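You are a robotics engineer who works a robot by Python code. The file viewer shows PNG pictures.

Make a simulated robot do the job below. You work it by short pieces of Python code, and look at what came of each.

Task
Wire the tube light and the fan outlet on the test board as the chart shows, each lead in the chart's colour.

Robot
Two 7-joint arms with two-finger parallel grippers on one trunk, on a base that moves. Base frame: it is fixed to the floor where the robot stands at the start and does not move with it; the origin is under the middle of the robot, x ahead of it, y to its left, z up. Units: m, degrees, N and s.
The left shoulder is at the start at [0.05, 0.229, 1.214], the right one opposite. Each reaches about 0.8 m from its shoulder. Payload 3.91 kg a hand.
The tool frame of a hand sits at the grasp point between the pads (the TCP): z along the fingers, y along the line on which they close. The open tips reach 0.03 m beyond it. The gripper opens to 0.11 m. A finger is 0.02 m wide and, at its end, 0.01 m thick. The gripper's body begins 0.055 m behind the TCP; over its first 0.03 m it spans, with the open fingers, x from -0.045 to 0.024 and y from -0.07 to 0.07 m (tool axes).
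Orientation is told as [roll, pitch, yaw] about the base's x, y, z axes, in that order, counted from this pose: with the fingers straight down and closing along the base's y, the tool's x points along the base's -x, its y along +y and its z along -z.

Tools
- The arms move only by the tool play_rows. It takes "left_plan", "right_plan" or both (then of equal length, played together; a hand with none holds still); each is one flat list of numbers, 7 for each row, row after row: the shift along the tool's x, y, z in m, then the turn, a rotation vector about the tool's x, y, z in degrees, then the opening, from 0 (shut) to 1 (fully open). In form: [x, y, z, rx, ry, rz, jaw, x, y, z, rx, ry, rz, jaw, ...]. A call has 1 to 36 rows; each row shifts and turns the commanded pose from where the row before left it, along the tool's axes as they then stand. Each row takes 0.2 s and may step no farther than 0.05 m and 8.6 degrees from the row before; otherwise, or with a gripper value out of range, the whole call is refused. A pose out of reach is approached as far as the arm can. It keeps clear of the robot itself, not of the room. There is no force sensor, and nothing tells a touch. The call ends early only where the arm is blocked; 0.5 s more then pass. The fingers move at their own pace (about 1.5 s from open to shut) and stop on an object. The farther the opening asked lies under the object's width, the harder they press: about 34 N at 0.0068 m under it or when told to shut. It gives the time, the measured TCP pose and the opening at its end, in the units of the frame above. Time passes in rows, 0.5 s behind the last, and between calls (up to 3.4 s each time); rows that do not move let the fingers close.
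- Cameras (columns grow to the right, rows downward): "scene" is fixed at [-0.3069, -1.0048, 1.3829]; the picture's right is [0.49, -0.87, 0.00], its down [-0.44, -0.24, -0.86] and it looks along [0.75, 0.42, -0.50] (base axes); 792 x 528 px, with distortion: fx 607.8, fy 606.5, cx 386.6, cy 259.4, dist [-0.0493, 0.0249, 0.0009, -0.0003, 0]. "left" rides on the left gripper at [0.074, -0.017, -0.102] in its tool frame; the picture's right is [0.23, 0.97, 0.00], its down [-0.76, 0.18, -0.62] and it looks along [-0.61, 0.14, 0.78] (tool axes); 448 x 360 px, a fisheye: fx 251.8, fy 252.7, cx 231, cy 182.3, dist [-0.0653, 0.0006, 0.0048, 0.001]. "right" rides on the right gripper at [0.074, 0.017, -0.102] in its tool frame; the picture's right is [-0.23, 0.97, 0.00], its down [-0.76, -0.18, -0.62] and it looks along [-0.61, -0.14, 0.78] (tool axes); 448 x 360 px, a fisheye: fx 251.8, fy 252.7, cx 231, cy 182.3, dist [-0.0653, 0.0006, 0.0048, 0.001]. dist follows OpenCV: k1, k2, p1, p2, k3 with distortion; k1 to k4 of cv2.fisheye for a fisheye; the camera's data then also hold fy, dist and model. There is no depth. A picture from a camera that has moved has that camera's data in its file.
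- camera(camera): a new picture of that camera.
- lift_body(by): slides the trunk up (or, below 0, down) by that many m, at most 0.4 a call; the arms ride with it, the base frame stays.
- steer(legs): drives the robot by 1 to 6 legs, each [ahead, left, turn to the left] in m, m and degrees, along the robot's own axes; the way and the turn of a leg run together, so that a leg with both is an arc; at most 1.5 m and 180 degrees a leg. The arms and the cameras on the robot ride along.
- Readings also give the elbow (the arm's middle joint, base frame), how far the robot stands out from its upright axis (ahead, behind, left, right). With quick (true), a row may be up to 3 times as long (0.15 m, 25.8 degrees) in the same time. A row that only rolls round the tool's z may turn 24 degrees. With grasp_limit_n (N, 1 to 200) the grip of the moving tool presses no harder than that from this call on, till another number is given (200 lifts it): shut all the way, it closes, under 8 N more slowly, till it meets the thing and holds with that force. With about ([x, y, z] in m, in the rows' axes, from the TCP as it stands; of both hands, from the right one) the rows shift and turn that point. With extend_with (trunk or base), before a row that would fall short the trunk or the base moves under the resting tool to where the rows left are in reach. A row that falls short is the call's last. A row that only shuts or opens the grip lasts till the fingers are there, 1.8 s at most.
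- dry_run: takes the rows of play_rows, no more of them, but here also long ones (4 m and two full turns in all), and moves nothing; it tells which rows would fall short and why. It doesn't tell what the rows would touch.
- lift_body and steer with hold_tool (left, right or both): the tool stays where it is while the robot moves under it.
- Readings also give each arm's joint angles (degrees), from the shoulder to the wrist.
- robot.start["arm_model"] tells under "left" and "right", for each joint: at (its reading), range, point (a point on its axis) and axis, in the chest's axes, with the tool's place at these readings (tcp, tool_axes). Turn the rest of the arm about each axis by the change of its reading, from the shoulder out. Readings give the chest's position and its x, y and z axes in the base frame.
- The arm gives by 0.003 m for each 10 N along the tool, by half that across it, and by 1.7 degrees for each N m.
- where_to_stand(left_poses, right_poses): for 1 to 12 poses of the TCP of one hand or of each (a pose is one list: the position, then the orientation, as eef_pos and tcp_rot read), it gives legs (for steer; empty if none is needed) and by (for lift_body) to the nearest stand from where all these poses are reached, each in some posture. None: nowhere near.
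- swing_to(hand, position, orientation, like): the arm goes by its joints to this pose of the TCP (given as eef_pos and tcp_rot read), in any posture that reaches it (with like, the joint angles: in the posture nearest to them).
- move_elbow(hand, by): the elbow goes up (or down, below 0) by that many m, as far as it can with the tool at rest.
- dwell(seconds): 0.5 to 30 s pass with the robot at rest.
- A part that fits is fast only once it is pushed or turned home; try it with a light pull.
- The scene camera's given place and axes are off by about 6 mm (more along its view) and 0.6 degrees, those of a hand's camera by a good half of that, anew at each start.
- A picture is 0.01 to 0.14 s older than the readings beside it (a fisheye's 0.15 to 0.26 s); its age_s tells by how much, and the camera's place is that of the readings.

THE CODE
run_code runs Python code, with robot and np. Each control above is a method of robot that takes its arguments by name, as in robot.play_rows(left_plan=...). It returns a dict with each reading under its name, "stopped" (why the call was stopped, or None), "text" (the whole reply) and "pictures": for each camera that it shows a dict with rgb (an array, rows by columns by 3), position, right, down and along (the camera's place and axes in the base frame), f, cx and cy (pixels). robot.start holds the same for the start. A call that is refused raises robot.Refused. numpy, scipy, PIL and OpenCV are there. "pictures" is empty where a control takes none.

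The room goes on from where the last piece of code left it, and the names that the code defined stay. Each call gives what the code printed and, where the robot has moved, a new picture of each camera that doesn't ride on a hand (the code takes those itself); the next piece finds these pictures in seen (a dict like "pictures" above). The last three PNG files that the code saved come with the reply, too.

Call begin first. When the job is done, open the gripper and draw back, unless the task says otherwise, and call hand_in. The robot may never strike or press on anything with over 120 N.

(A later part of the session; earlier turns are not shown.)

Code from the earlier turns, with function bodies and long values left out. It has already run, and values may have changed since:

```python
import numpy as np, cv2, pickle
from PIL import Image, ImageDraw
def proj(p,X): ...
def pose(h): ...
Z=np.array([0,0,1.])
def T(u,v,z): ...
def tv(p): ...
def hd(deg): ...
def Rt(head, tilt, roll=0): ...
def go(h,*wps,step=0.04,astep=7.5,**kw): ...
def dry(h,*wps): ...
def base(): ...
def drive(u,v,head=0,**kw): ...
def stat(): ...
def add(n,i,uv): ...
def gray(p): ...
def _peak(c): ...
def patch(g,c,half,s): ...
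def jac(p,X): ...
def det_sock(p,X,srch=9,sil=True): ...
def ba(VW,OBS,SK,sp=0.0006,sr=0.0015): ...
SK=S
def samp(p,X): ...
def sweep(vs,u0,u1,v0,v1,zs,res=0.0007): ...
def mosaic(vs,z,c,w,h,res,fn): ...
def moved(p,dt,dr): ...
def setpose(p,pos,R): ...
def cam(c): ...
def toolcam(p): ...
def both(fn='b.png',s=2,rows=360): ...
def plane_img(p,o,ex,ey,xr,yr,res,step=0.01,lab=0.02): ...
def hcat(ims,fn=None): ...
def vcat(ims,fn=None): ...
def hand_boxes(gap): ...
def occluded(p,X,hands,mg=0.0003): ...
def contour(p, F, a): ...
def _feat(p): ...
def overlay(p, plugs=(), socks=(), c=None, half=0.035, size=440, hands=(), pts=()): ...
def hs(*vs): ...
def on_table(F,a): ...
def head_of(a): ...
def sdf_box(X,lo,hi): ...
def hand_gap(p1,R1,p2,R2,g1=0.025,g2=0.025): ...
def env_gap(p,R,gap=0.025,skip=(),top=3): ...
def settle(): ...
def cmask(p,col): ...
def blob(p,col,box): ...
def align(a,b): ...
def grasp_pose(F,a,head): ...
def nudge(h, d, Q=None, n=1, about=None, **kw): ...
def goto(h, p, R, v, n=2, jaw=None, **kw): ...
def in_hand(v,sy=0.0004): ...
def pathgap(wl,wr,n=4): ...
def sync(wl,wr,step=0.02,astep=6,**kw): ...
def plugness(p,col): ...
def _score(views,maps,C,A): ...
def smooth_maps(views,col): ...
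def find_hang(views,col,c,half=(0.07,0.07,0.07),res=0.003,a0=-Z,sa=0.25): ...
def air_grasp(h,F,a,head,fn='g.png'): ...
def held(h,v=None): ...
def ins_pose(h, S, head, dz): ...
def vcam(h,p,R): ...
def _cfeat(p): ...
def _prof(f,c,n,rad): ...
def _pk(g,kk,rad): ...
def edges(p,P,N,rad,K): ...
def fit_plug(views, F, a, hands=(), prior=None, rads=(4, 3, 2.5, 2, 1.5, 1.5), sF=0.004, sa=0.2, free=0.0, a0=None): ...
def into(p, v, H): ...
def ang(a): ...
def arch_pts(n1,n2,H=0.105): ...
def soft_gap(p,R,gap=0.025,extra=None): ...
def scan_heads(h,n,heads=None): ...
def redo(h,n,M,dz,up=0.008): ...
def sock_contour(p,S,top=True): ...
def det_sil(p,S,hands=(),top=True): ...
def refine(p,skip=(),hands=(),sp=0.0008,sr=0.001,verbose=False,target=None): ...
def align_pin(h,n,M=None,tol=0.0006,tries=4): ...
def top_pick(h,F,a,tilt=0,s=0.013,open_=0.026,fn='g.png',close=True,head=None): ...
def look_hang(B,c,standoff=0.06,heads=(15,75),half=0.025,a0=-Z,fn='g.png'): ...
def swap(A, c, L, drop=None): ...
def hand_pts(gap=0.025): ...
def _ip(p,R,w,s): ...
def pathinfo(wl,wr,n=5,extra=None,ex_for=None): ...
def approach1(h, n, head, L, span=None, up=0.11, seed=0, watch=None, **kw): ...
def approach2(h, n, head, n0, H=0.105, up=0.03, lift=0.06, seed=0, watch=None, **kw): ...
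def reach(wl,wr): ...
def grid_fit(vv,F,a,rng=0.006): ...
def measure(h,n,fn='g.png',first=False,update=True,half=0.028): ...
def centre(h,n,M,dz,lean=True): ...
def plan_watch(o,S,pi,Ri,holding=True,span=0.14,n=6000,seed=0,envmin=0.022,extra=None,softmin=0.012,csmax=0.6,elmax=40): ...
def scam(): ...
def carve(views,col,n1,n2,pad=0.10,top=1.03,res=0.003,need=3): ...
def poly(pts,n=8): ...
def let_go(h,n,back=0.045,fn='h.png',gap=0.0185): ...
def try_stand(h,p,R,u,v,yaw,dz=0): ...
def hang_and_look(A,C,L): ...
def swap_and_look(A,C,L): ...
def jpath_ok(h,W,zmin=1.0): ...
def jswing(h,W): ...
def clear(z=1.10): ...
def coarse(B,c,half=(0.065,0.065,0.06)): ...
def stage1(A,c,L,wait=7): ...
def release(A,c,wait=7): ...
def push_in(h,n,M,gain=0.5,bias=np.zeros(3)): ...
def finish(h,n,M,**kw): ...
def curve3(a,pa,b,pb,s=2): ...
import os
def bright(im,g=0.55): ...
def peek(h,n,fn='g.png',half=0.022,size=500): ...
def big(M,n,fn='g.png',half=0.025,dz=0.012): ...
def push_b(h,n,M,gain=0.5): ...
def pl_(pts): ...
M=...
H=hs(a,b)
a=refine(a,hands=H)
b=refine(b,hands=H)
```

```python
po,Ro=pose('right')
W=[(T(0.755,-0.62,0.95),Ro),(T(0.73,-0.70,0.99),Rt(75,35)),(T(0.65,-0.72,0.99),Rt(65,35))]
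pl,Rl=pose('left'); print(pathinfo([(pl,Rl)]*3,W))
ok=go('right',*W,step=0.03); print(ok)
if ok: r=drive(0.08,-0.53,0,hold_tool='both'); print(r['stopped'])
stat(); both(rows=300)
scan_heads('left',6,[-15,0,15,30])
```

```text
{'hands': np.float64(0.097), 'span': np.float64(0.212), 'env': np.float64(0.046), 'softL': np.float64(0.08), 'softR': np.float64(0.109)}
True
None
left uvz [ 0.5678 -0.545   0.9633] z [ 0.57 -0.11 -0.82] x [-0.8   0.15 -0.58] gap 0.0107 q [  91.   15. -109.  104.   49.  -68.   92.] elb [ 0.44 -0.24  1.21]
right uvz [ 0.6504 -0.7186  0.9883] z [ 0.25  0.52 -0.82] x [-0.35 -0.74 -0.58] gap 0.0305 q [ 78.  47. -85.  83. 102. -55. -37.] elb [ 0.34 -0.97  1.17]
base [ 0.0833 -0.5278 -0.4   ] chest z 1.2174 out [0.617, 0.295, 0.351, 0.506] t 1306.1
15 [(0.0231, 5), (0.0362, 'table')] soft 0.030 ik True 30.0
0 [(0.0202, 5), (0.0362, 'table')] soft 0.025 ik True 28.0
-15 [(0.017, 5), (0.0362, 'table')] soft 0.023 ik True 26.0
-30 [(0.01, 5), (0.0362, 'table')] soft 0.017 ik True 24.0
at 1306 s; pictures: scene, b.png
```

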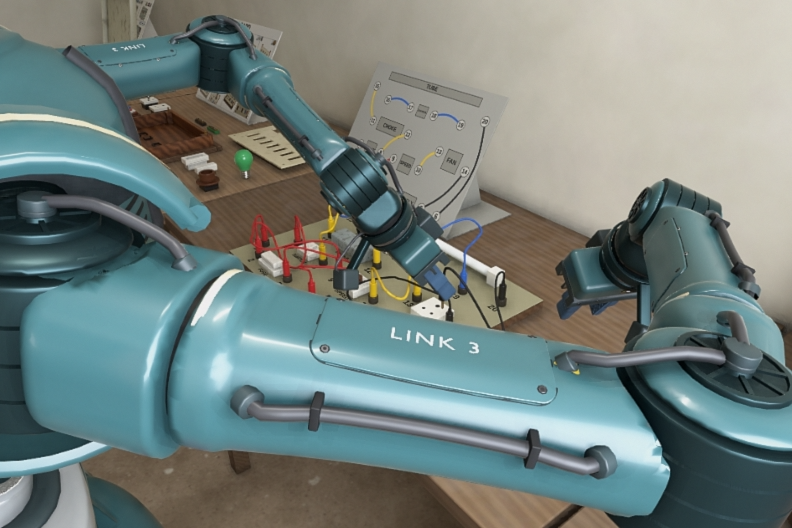

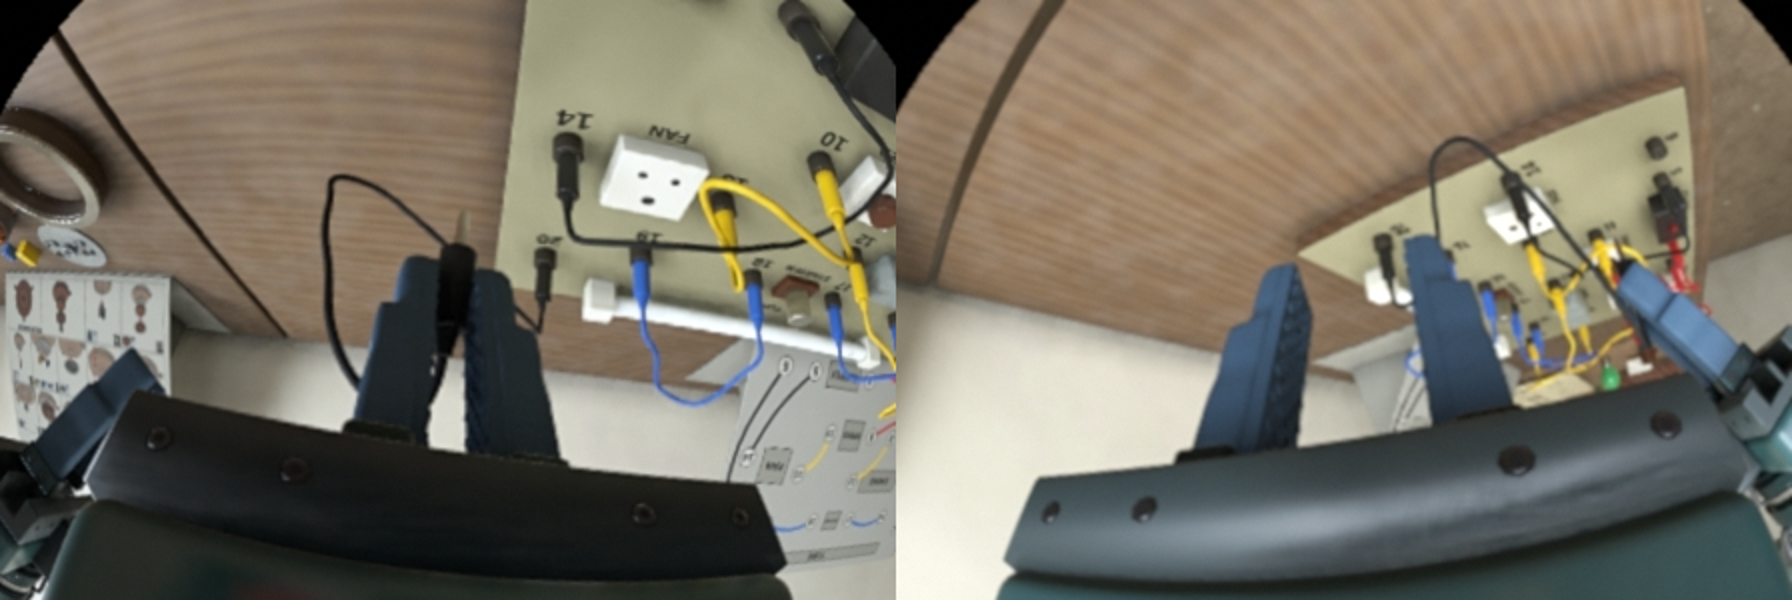

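```python
pi,Ri=ins_pose('left',SK[6],5,0.013)
print(tv(pi),np.linalg.norm(pi-SK[20]-Z*0.03))
ok=go('left',(T(0.52,-0.51,0.95),Ri),(pi+Z*0.03,Ri),(pi,Ri),step=0.015); print(ok); settle()
ex=pl_([(0.517,-0.48,0.89),(0.55,-0.50,0.91),(0.60,-0.55,0.88),(0.66,-0.58,0.86),(0.73,-0.53,0.89),(0.757,-0.498,0.88)])
for sd in (0,1,2): rw=plan_watch('right',SK[6],pi,Ri,False,extra=ex,softmin=0.035,csmax=0.5,seed=sd)
both(rows=300); stat()
```

```text
[ 0.501  -0.4814  0.8963] 0.2590860849057868
True
watch [ 0.553 -0.61   0.886] head 49 tilt 45 D 0.232 el 20 cos 0.44
watch [ 0.571 -0.618  0.899] head 54 tilt 33 D 0.250 el 27 cos 0.32
watch [ 0.572 -0.628  0.889] head 45 tilt 46 D 0.240 el 19 cos 0.38
left uvz [ 0.4998 -0.4816  0.8974] z [ 0.57  0.05 -0.82] x [-0.82 -0.07 -0.57] gap 0.0107 q [  84.   20. -116.  116.   38.  -81.  116.] elb [ 0.43 -0.22  1.17]
right uvz [ 0.6482 -0.7199  0.988 ] z [ 0.25  0.52 -0.82] x [-0.35 -0.74 -0.58] gap 0.0305 q [ 79.  47. -86.  83. 103. -56. -36.] elb [ 0.35 -0.98  1.17]
base [ 0.083  -0.5278 -0.4   ] chest z 1.2077 out [0.617, 0.295, 0.381, 0.507] t 1309.7
at 1310 s; pictures: scene, b.png
```

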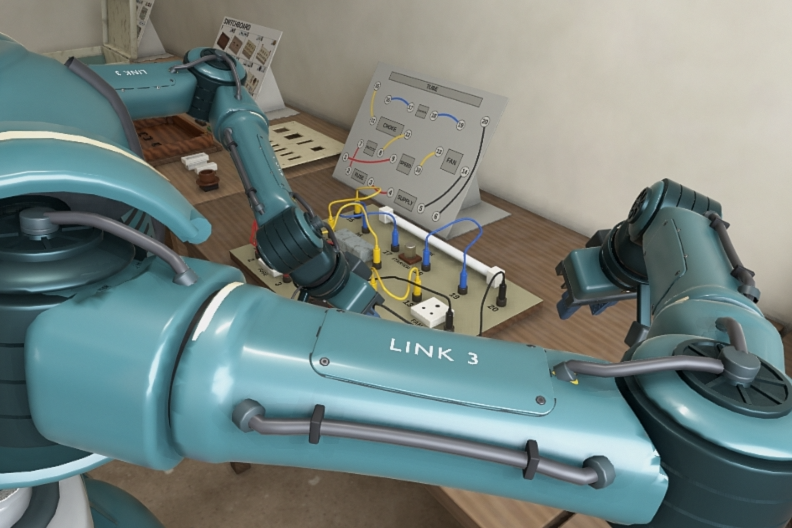

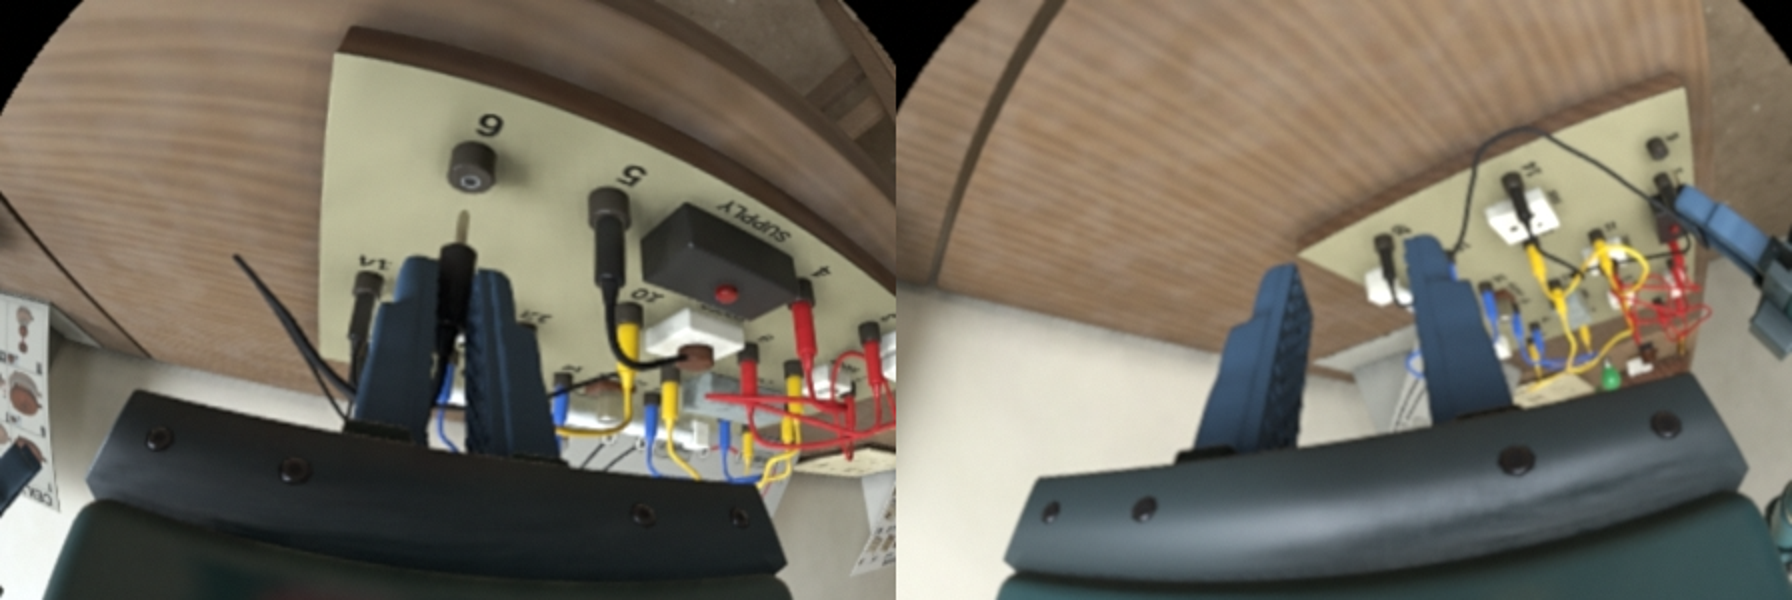

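```python
rw=(T(0.56,-0.615,0.89),Rt(52,38)); W=[(T(0.575,-0.68,0.93),Rt(55,38)),rw]
pl,Rl=pose('left'); g=pathinfo([(pl,Rl)]*2,W,5,ex,'right'); print(g, hand_gap(*rw,pl-Z*0.03,Rl))
if g['hands']>0.022:
    print(go('right',*W,step=0.025)); settle(); M=measure('left',6,None,first=True); big(M,6); both(rows=300)
```

```text
{'hands': np.float64(0.031), 'span': np.float64(0.267), 'env': np.float64(0.03), 'softL': np.float64(0.037), 'softR': np.float64(0.05)} 0.03235863846331642
True
tip [-3.01 -0.79 14.99] lean [-0.4  0.1] n [19, 19] [12, 14] 0.3 sock [0.11, 0.09] [0.08] held [ 8.9 -0.3 37. ] 35.1
at 1313 s; pictures: scene, g.png, b.png
```

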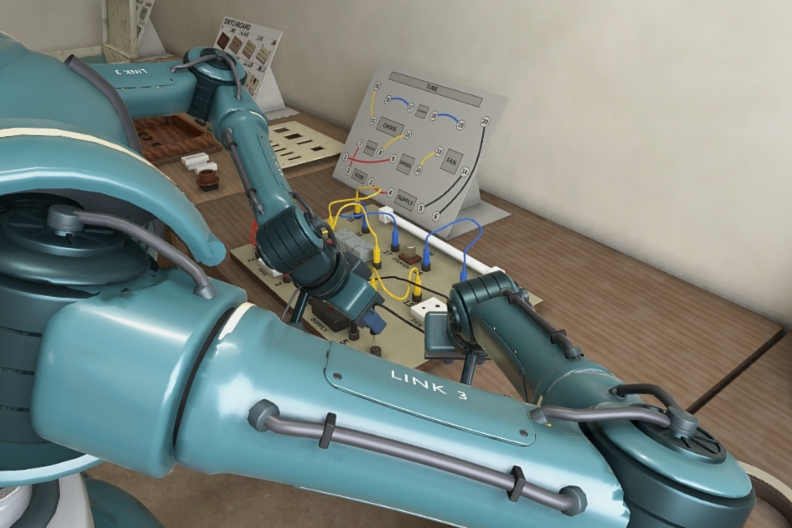

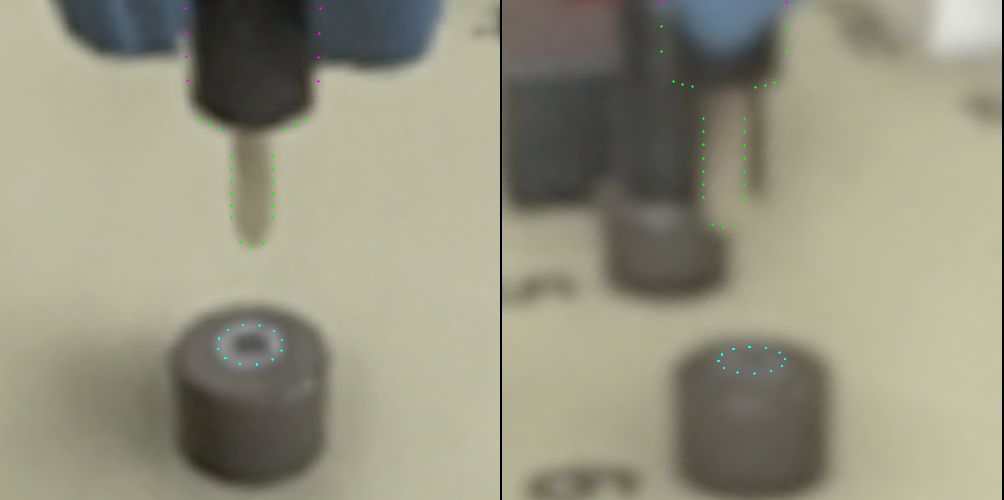

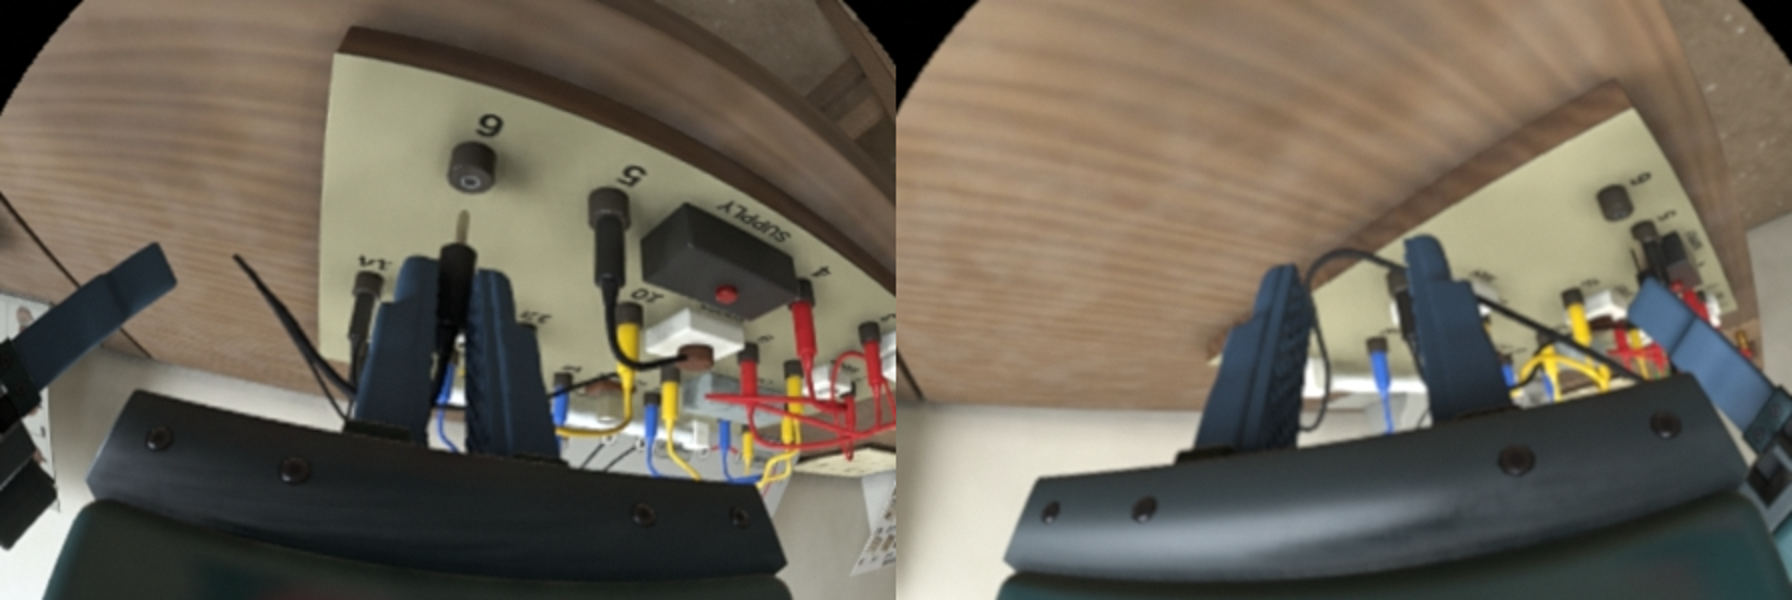

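```python
M=align_pin('left',6,M); big(M,6,half=0.018,dz=0.008); os.remove('a.png')
```

```text
tip [-0.65 -0.69  7.32] lean [0.1 0.1] n [18, 5] [12, 0] 0.22 sock [0.12, 0.11] [0.06] held [ 8.5 -0.2 36.1] 34.6
tip [0.81 0.29 2.76] lean [0.3 0.2] n [18, 10] [12, 4] 0.21 sock [0.05, 0.07] [0.06] held [ 8.4 -0.2 36.3] 34.3
tip [ 1.36 -0.34  3.87] lean [0.5 0.3] n [18, 10] [12, 4] 0.19 sock [0.03, 0.04] [0.05] held [ 8.4 -0.2 36.3] 34.2
tip [-0.3   1.1   5.02] lean [0.9 0.4] n [16, 4] [10, 0] 0.19 sock [0.07, 0.07] [0.08] held [ 8.3 -0.3 36.5] 33.8
tip [-0.77 -1.14  2.78] lean [0.9 0.4] n [18, 9] [12, 2] 0.2 sock [0.09, 0.07] [0.06] held [ 8.4 -0.2 36.4] 33.9
at 1320 s; pictures: scene, g.png
```

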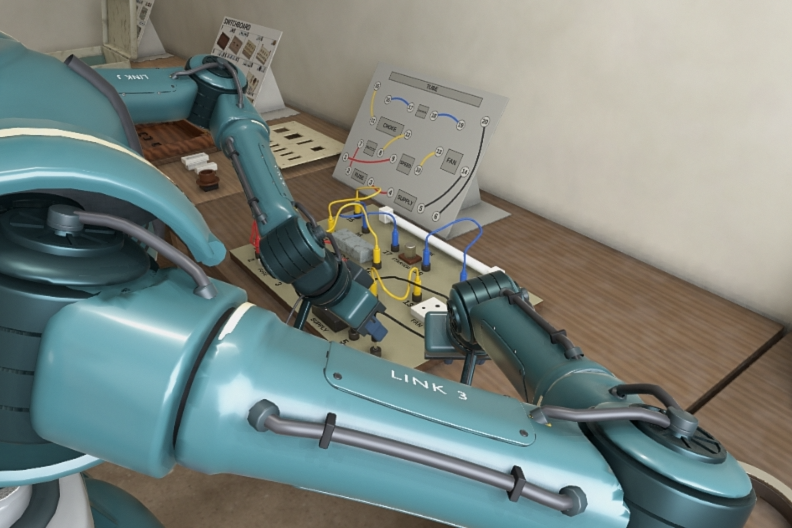

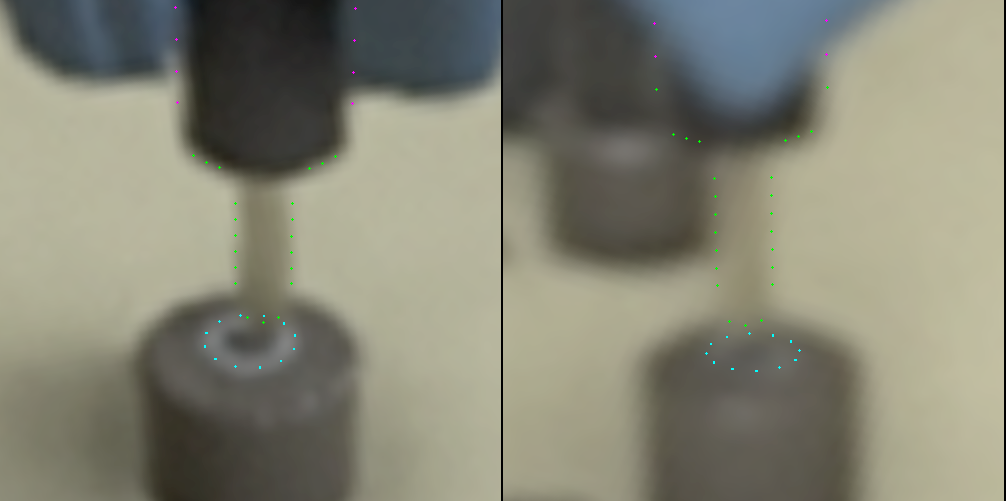

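```python
for k in range(5):
    d=SK[6]+Z*0.0038-M['tip']; nudge('left',d*[0.75,0.75,1],n=3); settle(); M=measure('left',6,None)
    if np.linalg.norm(M['e'][:2])<0.0006: break
big(M,6,half=0.018,dz=0.008)
```

```text
tip [0.65 0.72 2.94] lean [0.7 0.4] n [18, 7] [12, 0] 0.21 sock [0.03] [0.06] held [ 8.3 -0.2 36.5] 34.0
tip [0.46 0.21 4.18] lean [1.1 0.5] n [18, 7] [12, 0] 0.19 sock [0.06, 0.06] [0.07] held [ 8.4 -0.3 36.1] 33.6
at 1323 s; pictures: scene, g.png
```

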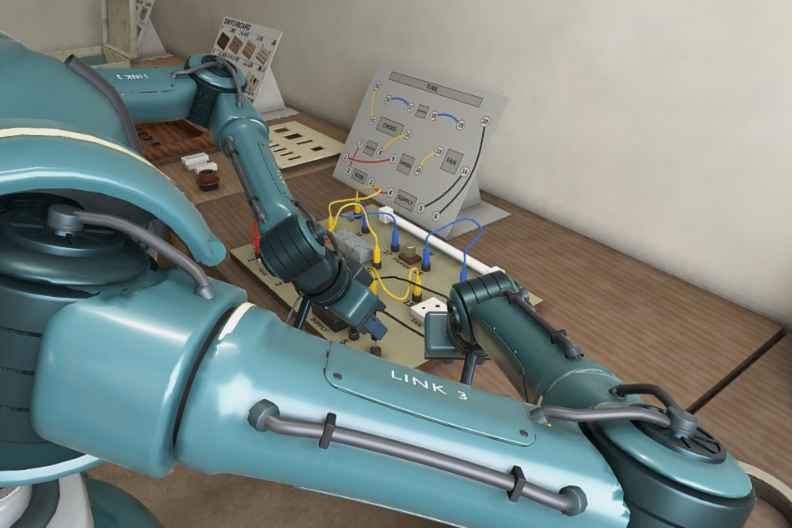

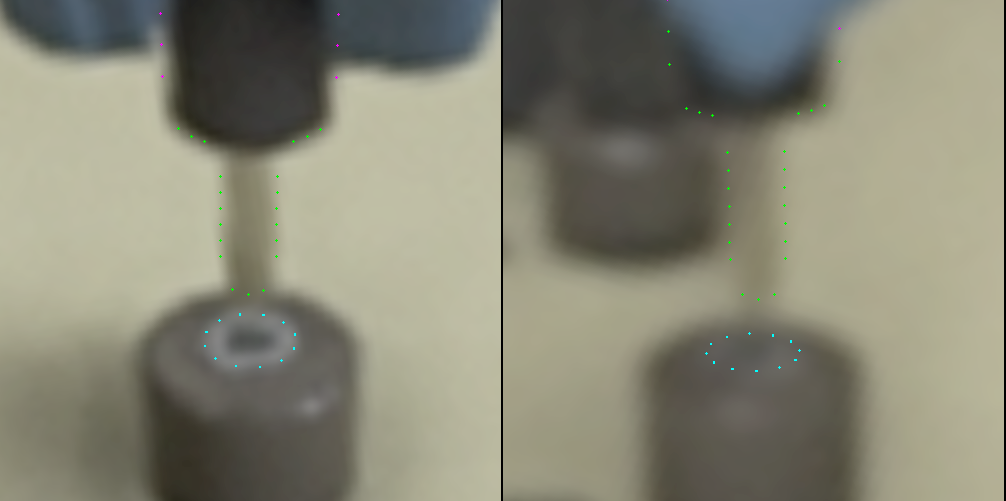

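```python
print(push_b('left',6,M,gain=0.5)); stat()
```

```text
tip [ 0.23  0.27 -3.73] lean [1.3 0.5] n [15, 12] [8, 8] 0.26 sock [0.06] [0.06] held [ 8.9 -0.3 36.1] 33.5
tip by hand [  0.5    0.24 -15.6 ] [1.6 0.6]
tip by hand [  0.19   0.13 -15.43] [1.8 0.7]
lag mm 8.8
tip by hand [  0.14   0.09 -15.42] [1.4 0.5]
True
left uvz [ 0.5024 -0.4815  0.8662] z [ 0.57  0.05 -0.82] x [-0.82 -0.07 -0.58] gap 0.0107 q [  80.   19. -118.  112.   34.  -79.  117.] elb [ 0.43 -0.22  1.15]
right uvz [ 0.5618 -0.6163  0.8916] z [ 0.38  0.48 -0.79] x [-0.49 -0.62 -0.61] gap 0.0305 q [ 67.  44. -93. 105.  58. -40.  18.] elb [ 0.34 -0.96  1.12]
base [ 0.083  -0.5278 -0.4   ] chest z 1.2113 out [0.518, 0.295, 0.377, 0.489] t 1330.7
at 1331 s; pictures: scene, a.png, g.png
```

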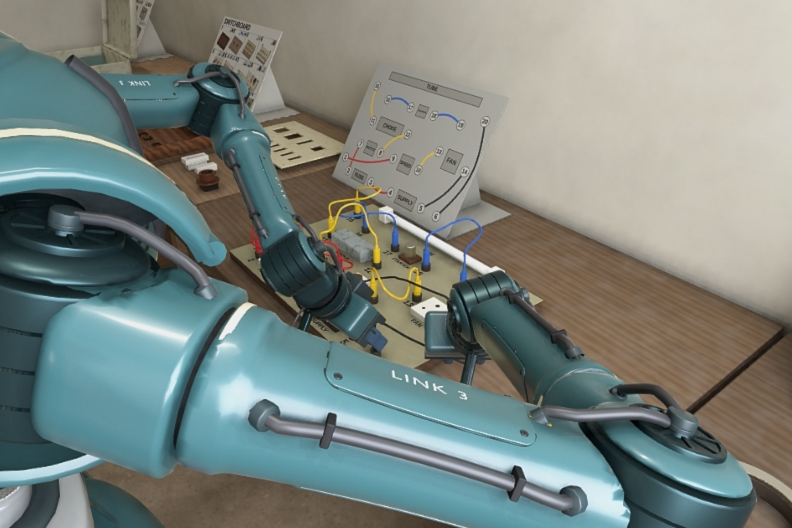

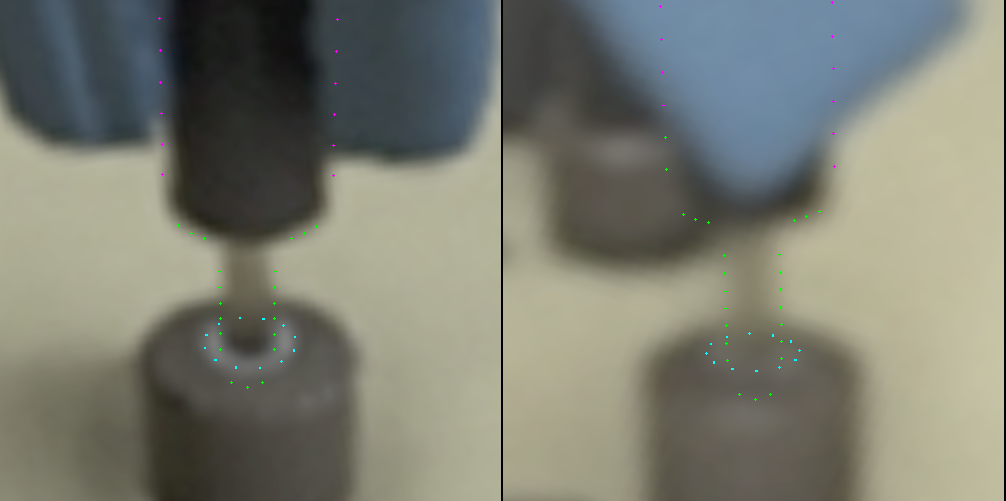

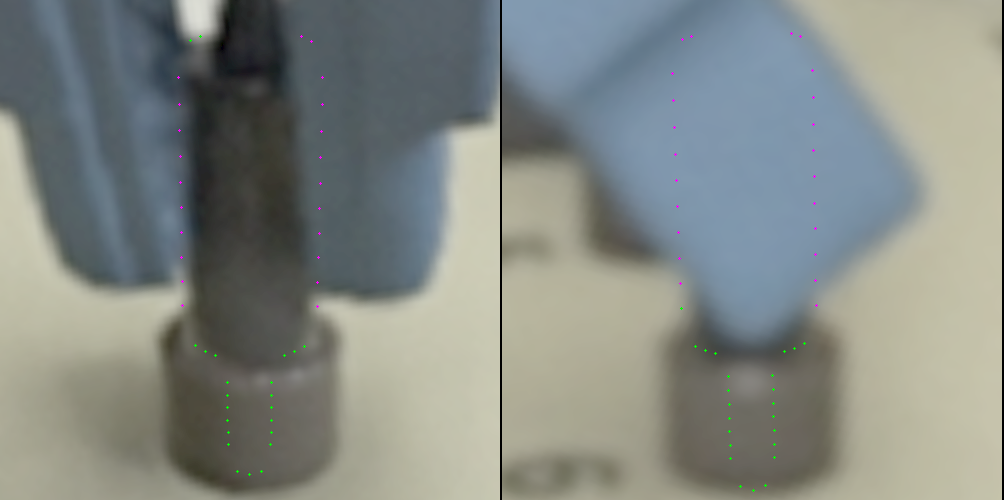

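```python
nudge('left',Z*0.003,n=3); settle(); peek('left',6,None)
nudge('left',-Z*0.010,n=6); settle(); peek('left',6,None)
nudge('left',Z*0.007,n=4); settle(); peek('left',6,None)
let_go('left',6); a,b=both(rows=300); H=hs(a,b); a=refine(a,hands=H); b=refine(b,hands=H)
hcat([bright(overlay(x,[(SK[6]-Z*0.0006,-Z)],c=SK[6]+Z*0.015,half=0.028,hands=H,size=500)) for x in(a,b)],'g.png'); os.remove('h.png'); stat()
```

```text
tip by hand [  0.21   0.19 -15.48] [1.1 0.4]
tip by hand [  0.14   0.1  -15.45] [1.6 0.7]
tip by hand [  0.56   0.26 -15.74] [1.1 0.5]
seated 6 [-0.4 -0.2 -1.3] [-0.2 -0.4] [28, 24]
left uvz [ 0.455  -0.4844  0.901 ] z [ 0.57  0.04 -0.82] x [-0.82 -0.07 -0.57] gap 0.0305 q [  83.   18. -117.  123.   37.  -88.  123.] elb [ 0.43 -0.22  1.17]
right uvz [ 0.5617 -0.6173  0.8906] z [ 0.38  0.49 -0.79] x [-0.49 -0.62 -0.61] gap 0.0305 q [ 67.  44. -93. 105.  58. -40.  18.] elb [ 0.35 -0.96  1.12]
base [ 0.083  -0.5278 -0.4   ] chest z 1.2101 out [0.518, 0.295, 0.373, 0.49] t 1338.2
at 1338 s; pictures: scene, b.png, g.png
```

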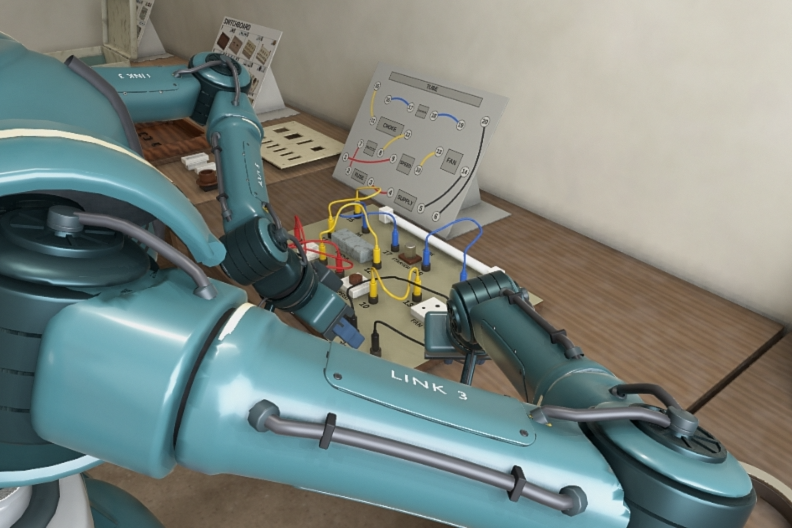

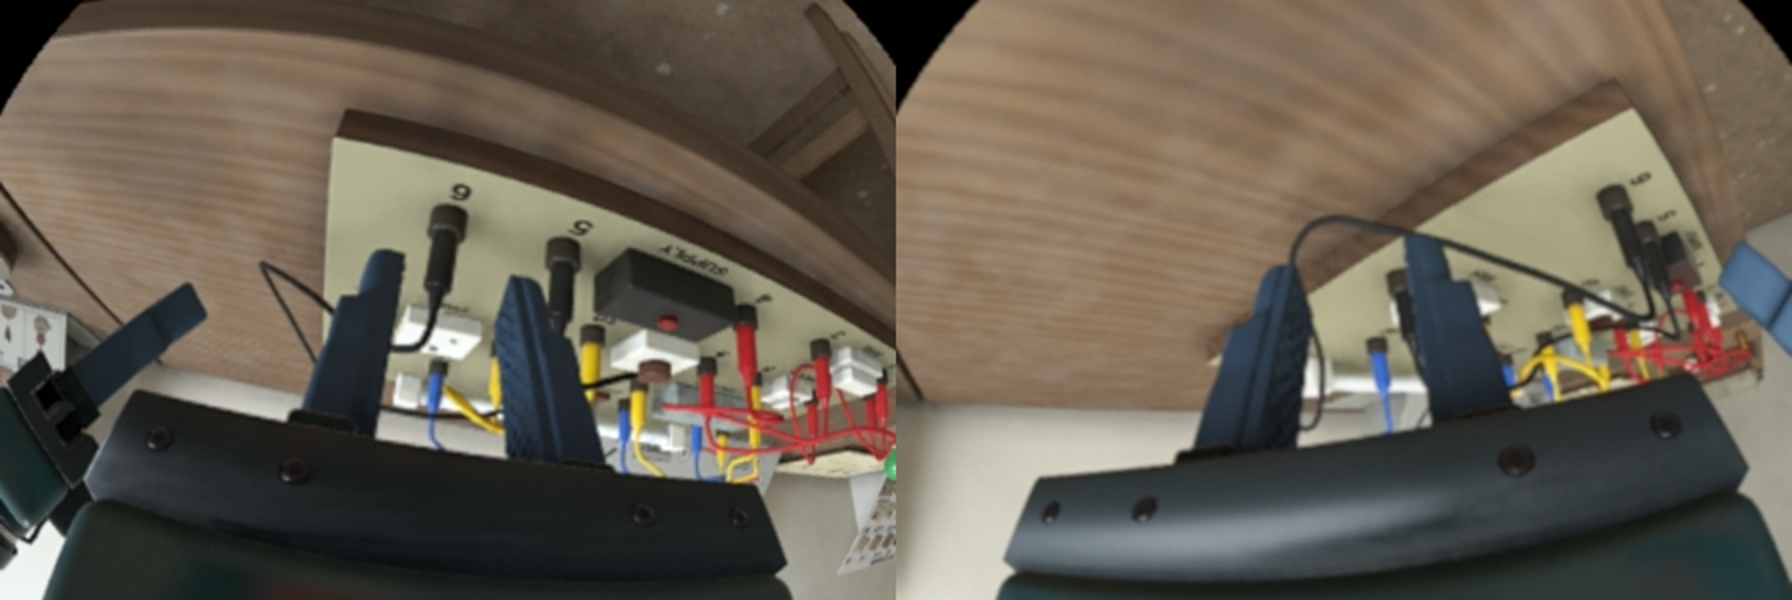

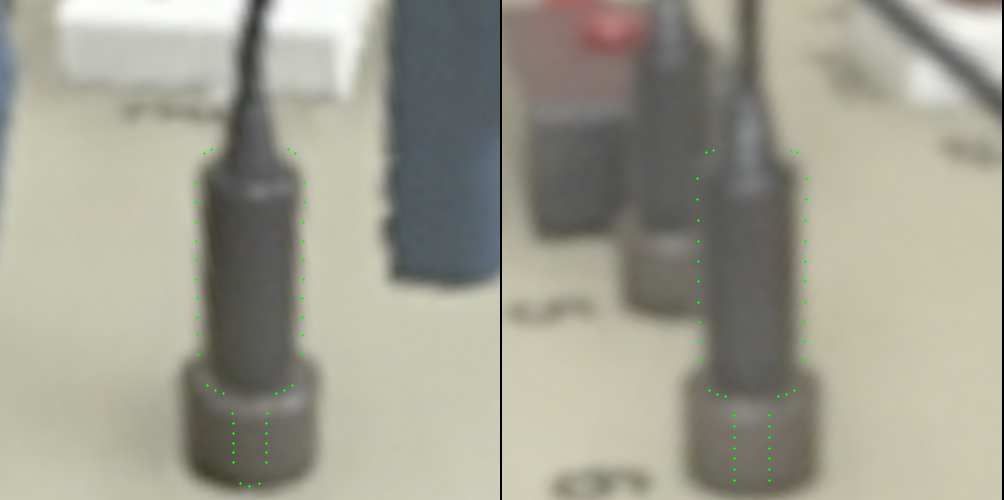

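```python
pl,Rl=pose('left'); pr_,Rr_=pose('right')
wl=[(pl+Z*0.06,Rl),(T(0.47,-0.45,1.04),Rt(0,35)),(T(0.53,-0.38,1.05),Rt(-10,33),1.0)]
wr=[(pr_-hd(52)*0.035+Z*0.04,Rr_),(T(0.54,-0.67,1.02),Rt(45,35)),(T(0.58,-0.66,1.04),Rt(40,33),1.0)]
g=pathinfo(wl,wr,4); print(g); ok=reach(wl,wr)
if ok and g['hands']>0.025: sync(wl,wr,step=0.03); settle()
SV=list(both(rows=300)); stat()
```

```text
{'hands': np.float64(0.058), 'span': np.float64(0.275), 'env': np.float64(0.037), 'softL': np.float64(0.061), 'softR': np.float64(0.119)}
left uvz [ 0.5254 -0.3844  1.049 ] z [ 0.54 -0.09 -0.84] x [-0.83  0.14 -0.55] gap 0.1099 q [  99.   50. -102.  129.   59.  -72.   77.] elb [ 0.35 -0.08  1.25]
right uvz [ 0.5784 -0.6584  1.0388] z [ 0.42  0.35 -0.84] x [-0.64 -0.54 -0.55] gap 0.1094 q [ 82.  49. -84. 112.  71. -61.  26.] elb [ 0.34 -0.98  1.19]
base [ 0.083  -0.5278 -0.4   ] chest z 1.2188 out [0.561, 0.295, 0.517, 0.51] t 1341.9
at 1342 s; pictures: scene, b.png
```

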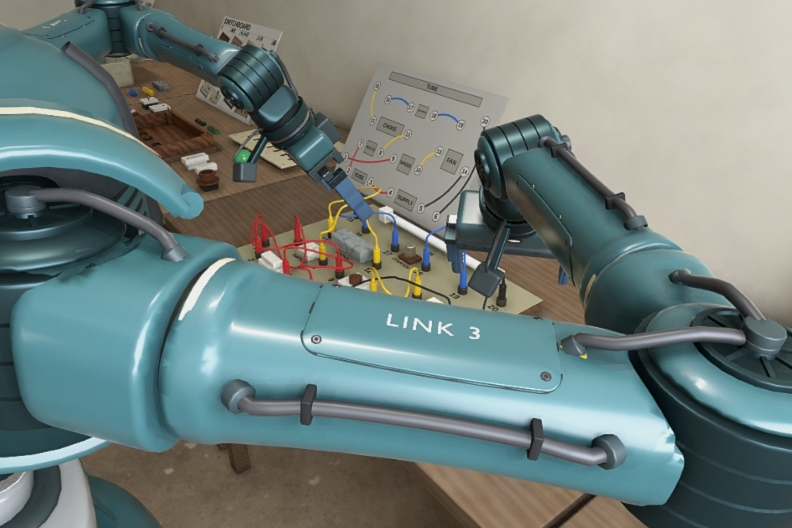

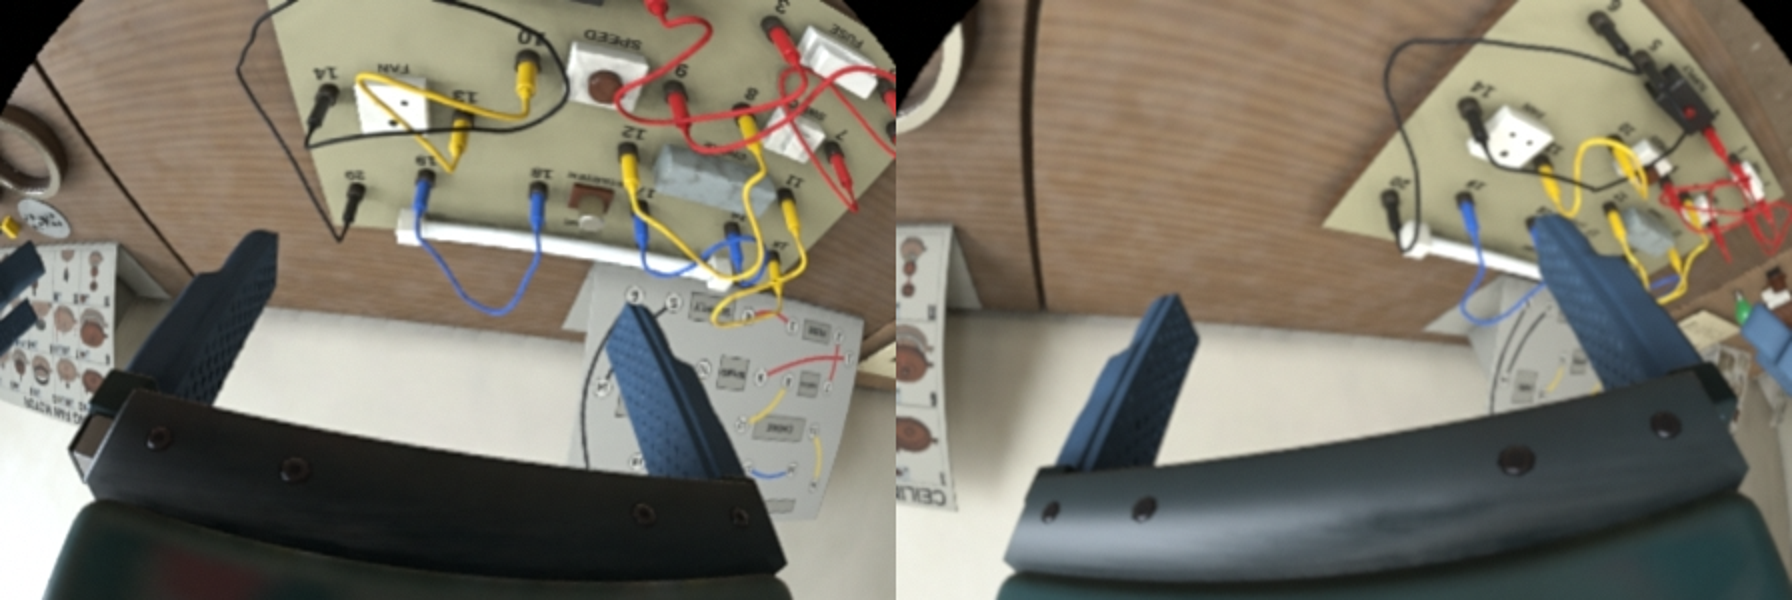

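```python
drive(-0.02,-0.27,0); 
sets=[((T(0.43,-0.13,1.0),Rt(-10,30)),(T(0.43,-0.42,1.0),Rt(10,30))),
      ((T(0.56,-0.04,1.04),Rt(-35,32)),(T(0.58,-0.36,1.04),Rt(20,32))),
      ((T(0.60,-0.17,1.04),Rt(0,32)),(T(0.58,-0.47,1.04),Rt(0,32)))]
ims=[]
for wl,wr in sets:
    g=pathinfo([wl],[wr],5); ok=reach([wl],[wr]); print(g,ok)
    if not ok or g['hands']<0.03 or min(g['softL'],g['softR'])<0.04: break
    sync([wl],[wr],step=0.03); settle(); a,b=both(None); SV+=[a,b]; ims.append(np.hstack([np.rot90(b['rgb'][:250],2),np.rot90(a['rgb'][:250],2)][::-1]))
Image.fromarray(np.vstack(ims)).resize((int(896*1.7),int(250*len(ims)*1.7)),Image.BICUBIC).save('b.png'); stat()
```

```text
{'hands': np.float64(0.153), 'span': np.float64(0.287), 'env': np.float64(0.116), 'softL': np.float64(0.105), 'softR': np.float64(0.107)} True
{'hands': np.float64(0.162), 'span': np.float64(0.311), 'env': np.float64(0.108), 'softL': np.float64(0.095), 'softR': np.float64(0.091)} True
{'hands': np.float64(0.16), 'span': np.float64(0.31), 'env': np.float64(0.134), 'softL': np.float64(0.084), 'softR': np.float64(0.104)} True
left uvz [ 0.6014 -0.1706  1.0394] z [ 0.52  0.01 -0.85] x [-0.85  0.01 -0.52] gap 0.1099 q [  98.   25. -105.   82.   70.  -65.   65.] elb [0.32 0.06 1.25]
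right uvz [ 0.5821 -0.4671  1.043 ] z [ 0.53 -0.   -0.85] x [-0.85 -0.   -0.53] gap 0.1094 q [ 84.  39. -82.  91.  60. -74.  53.] elb [ 0.28 -0.69  1.18]
base [-0.0195 -0.2675 -1.    ] chest z 1.212 out [0.644, 0.295, 0.409, 0.476] t 1351.6
at 1352 s; pictures: scene, b.png
```

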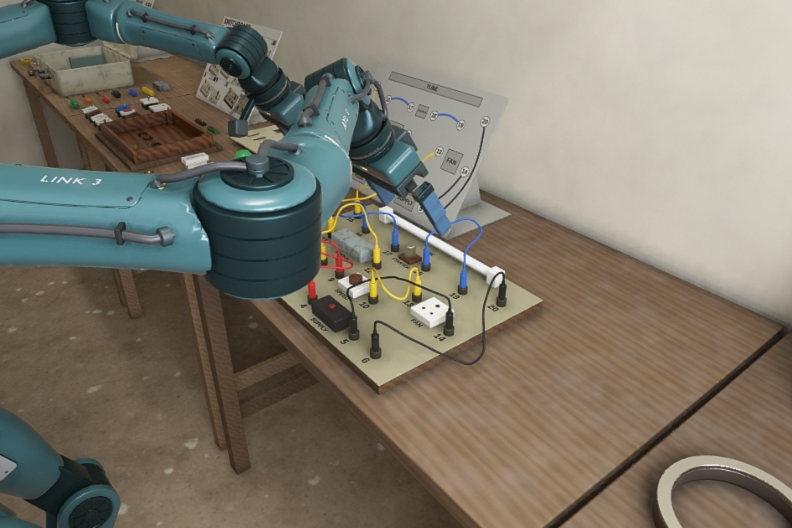

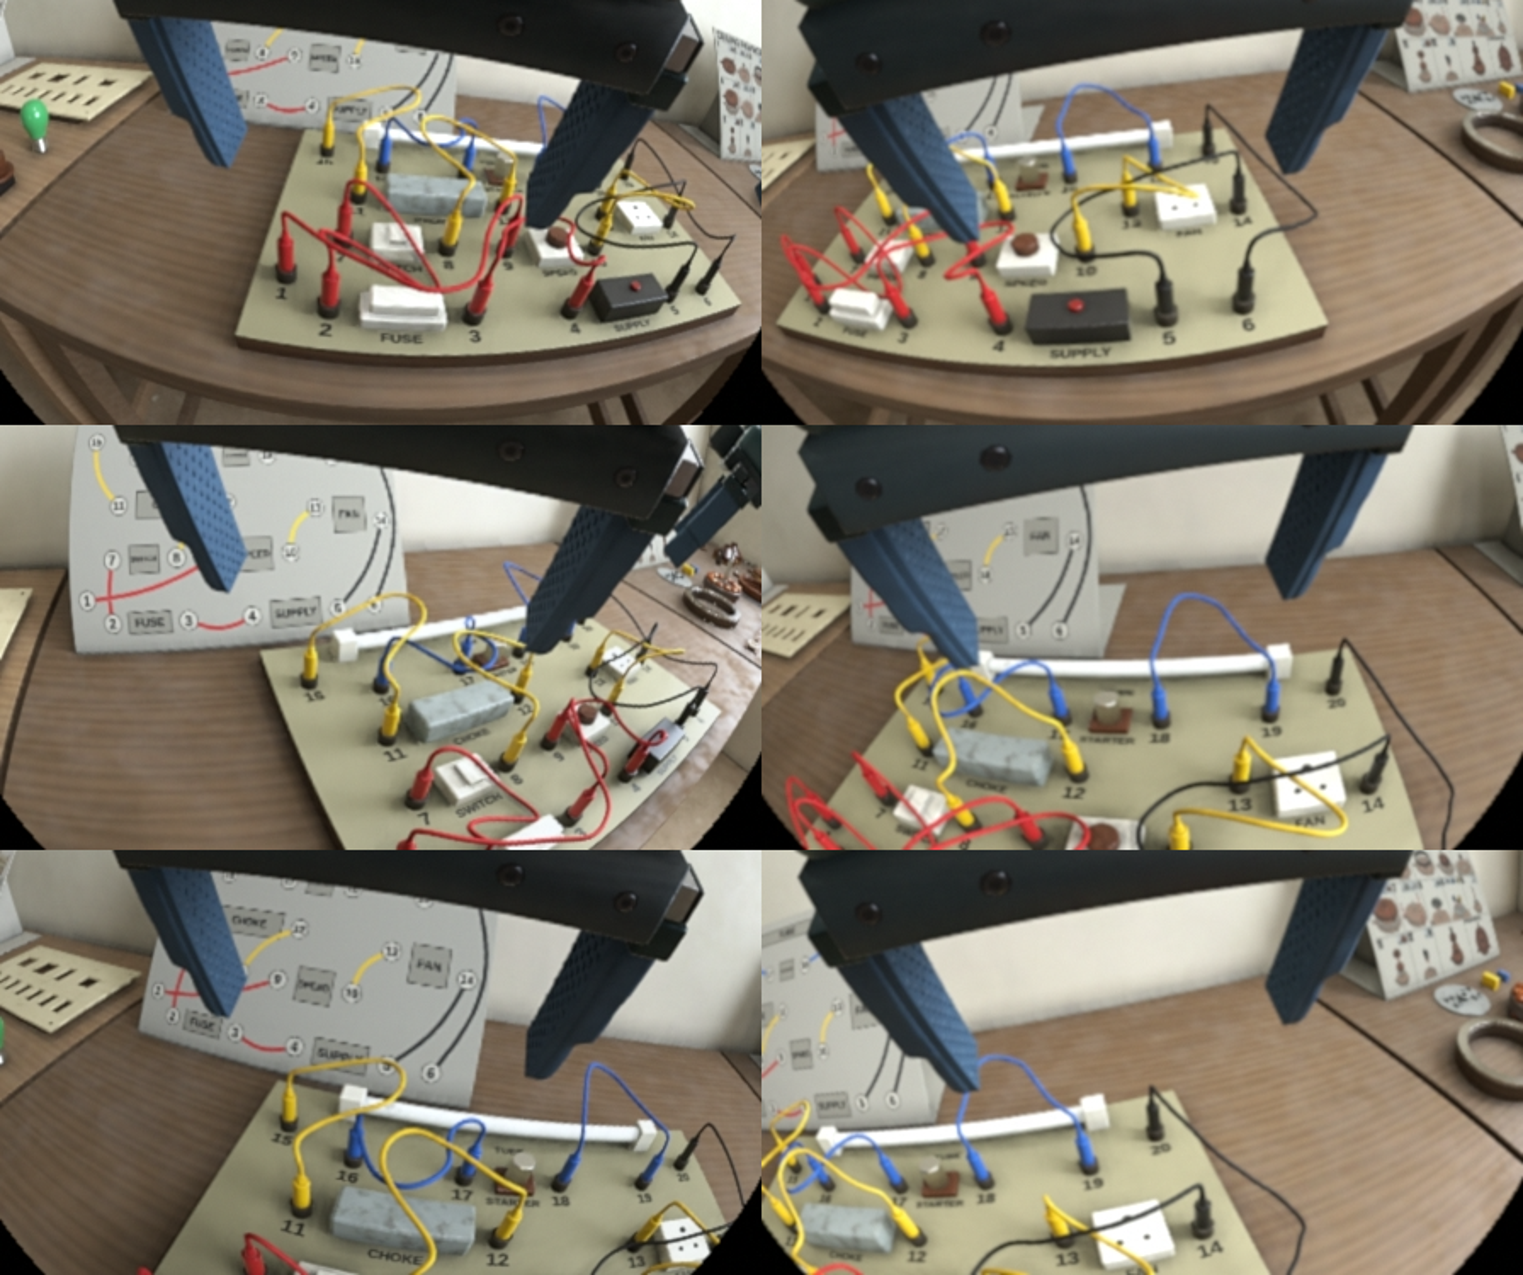

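```python
CO={**{n:'red' for n in(1,2,3,4,7,9)},**{n:'yellow' for n in(8,10,11,12,13,15)},**{n:'blue' for n in(16,17,18,19)},**{n:'black' for n in(5,6,14,20)}}
RV=[refine(v,hands=hs(v)) for v in SV]; tiles=[]
for n in range(1,21):
    COL=CO[n]; c=[]
    for v in RV:
        P=np.array([SK[n]-Z*0.01,SK[n],SK[n]+Z*0.026]); uv=proj(v,P); d=SK[n]-v['position']
        if d@v['along']<0.05 or uv[:,0].min()<15 or uv[:,0].max()>433 or uv[:,1].min()<8 or np.hypot(uv[:,0]-231,uv[:,1]-182).max()>235 or occluded(v,P,hs(v),0.004).any(): continue
        D=np.linalg.norm(d); c.append((D/np.sqrt(1-(d[2]/D)**2),v))
    c.sort(key=lambda t:t[0]); vs=[dict(x[1],hands=hs(x[1])) for x in c[:4]]
    F,a,inf=fit_plug(vs,SK[n]-Z*0.0005,-Z,rads=(2,1.5,1.5),prior=lambda F,a:np.r_[(F-SK[n])[:2]/0.0004,a[:2]/0.01])
    print(n,CO[n],(tv(F-SK[n])*1000).round(1),inf['n'],inf['rms'])
    im=bright(overlay(vs[0],[],c=SK[n]+Z*0.012,half=0.03,size=220),0.8); ImageDraw.Draw(im).text((4,4),str(n),fill=(255,0,255)); tiles.append(im)
vcat([hcat(tiles[i:i+5]) for i in range(0,20,5)],'g.png'); COL='black'
```

```text
1 red [-0.5 -0.5 -0.9] [27, 17, 24] 0.2
2 red [ 0.1 -0.3 -0.8] [29, 28] 0.31
3 red [ 0.1 -0.4 -1. ] [26, 30, 30, 30] 0.24
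4 red [-0.1 -1.2 -0.6] [26, 30, 28, 30] 0.31
5 black [-0.2 -0.1 -1.6] [24, 26, 17, 23] 0.35
6 black [-0.2 -0.  -1. ] [21, 30, 30, 24] 0.57
7 red [-0.5 -0.2 -0.4] [28, 23, 29, 30] 0.28
8 yellow [-0.6 -0.4 -0.3] [30, 34, 32, 28] 0.28
9 red [-0.1 -0.8 -0.6] [27, 31, 31] 0.26
10 yellow [ 0.1 -0.7 -0.8] [17, 27, 23, 27] 0.32
11 yellow [-0.3 -0.7 -0.5] [24, 30, 31, 29] 0.3
12 yellow [-0.  -0.4 -0.4] [30, 42, 30, 32] 0.3
13 yellow [ 0.4 -0.9 -0.7] [23, 38, 27, 28] 0.42
14 black [-0.4 -0.3 -1.6] [26, 32, 25, 25] 0.47
15 yellow [ 0.7 -1.2 -1. ] [30, 30, 24, 30] 0.28
16 blue [-0.3 -1.3  0.1] [26, 23, 18, 29] 0.38
17 blue [-0.8 -1.1 -0.1] [21, 32, 34, 23] 0.38
18 blue [ 0.  -1.3 -1. ] [30, 30, 30, 29] 0.3
19 blue [ 0.1 -1.7 -1.1] [29, 30, 30, 30] 0.42
20 black [ 0.1 -0.3 -2. ] [28, 27, 27, 22] 0.37
at 1352 s; pictures: g.png
```

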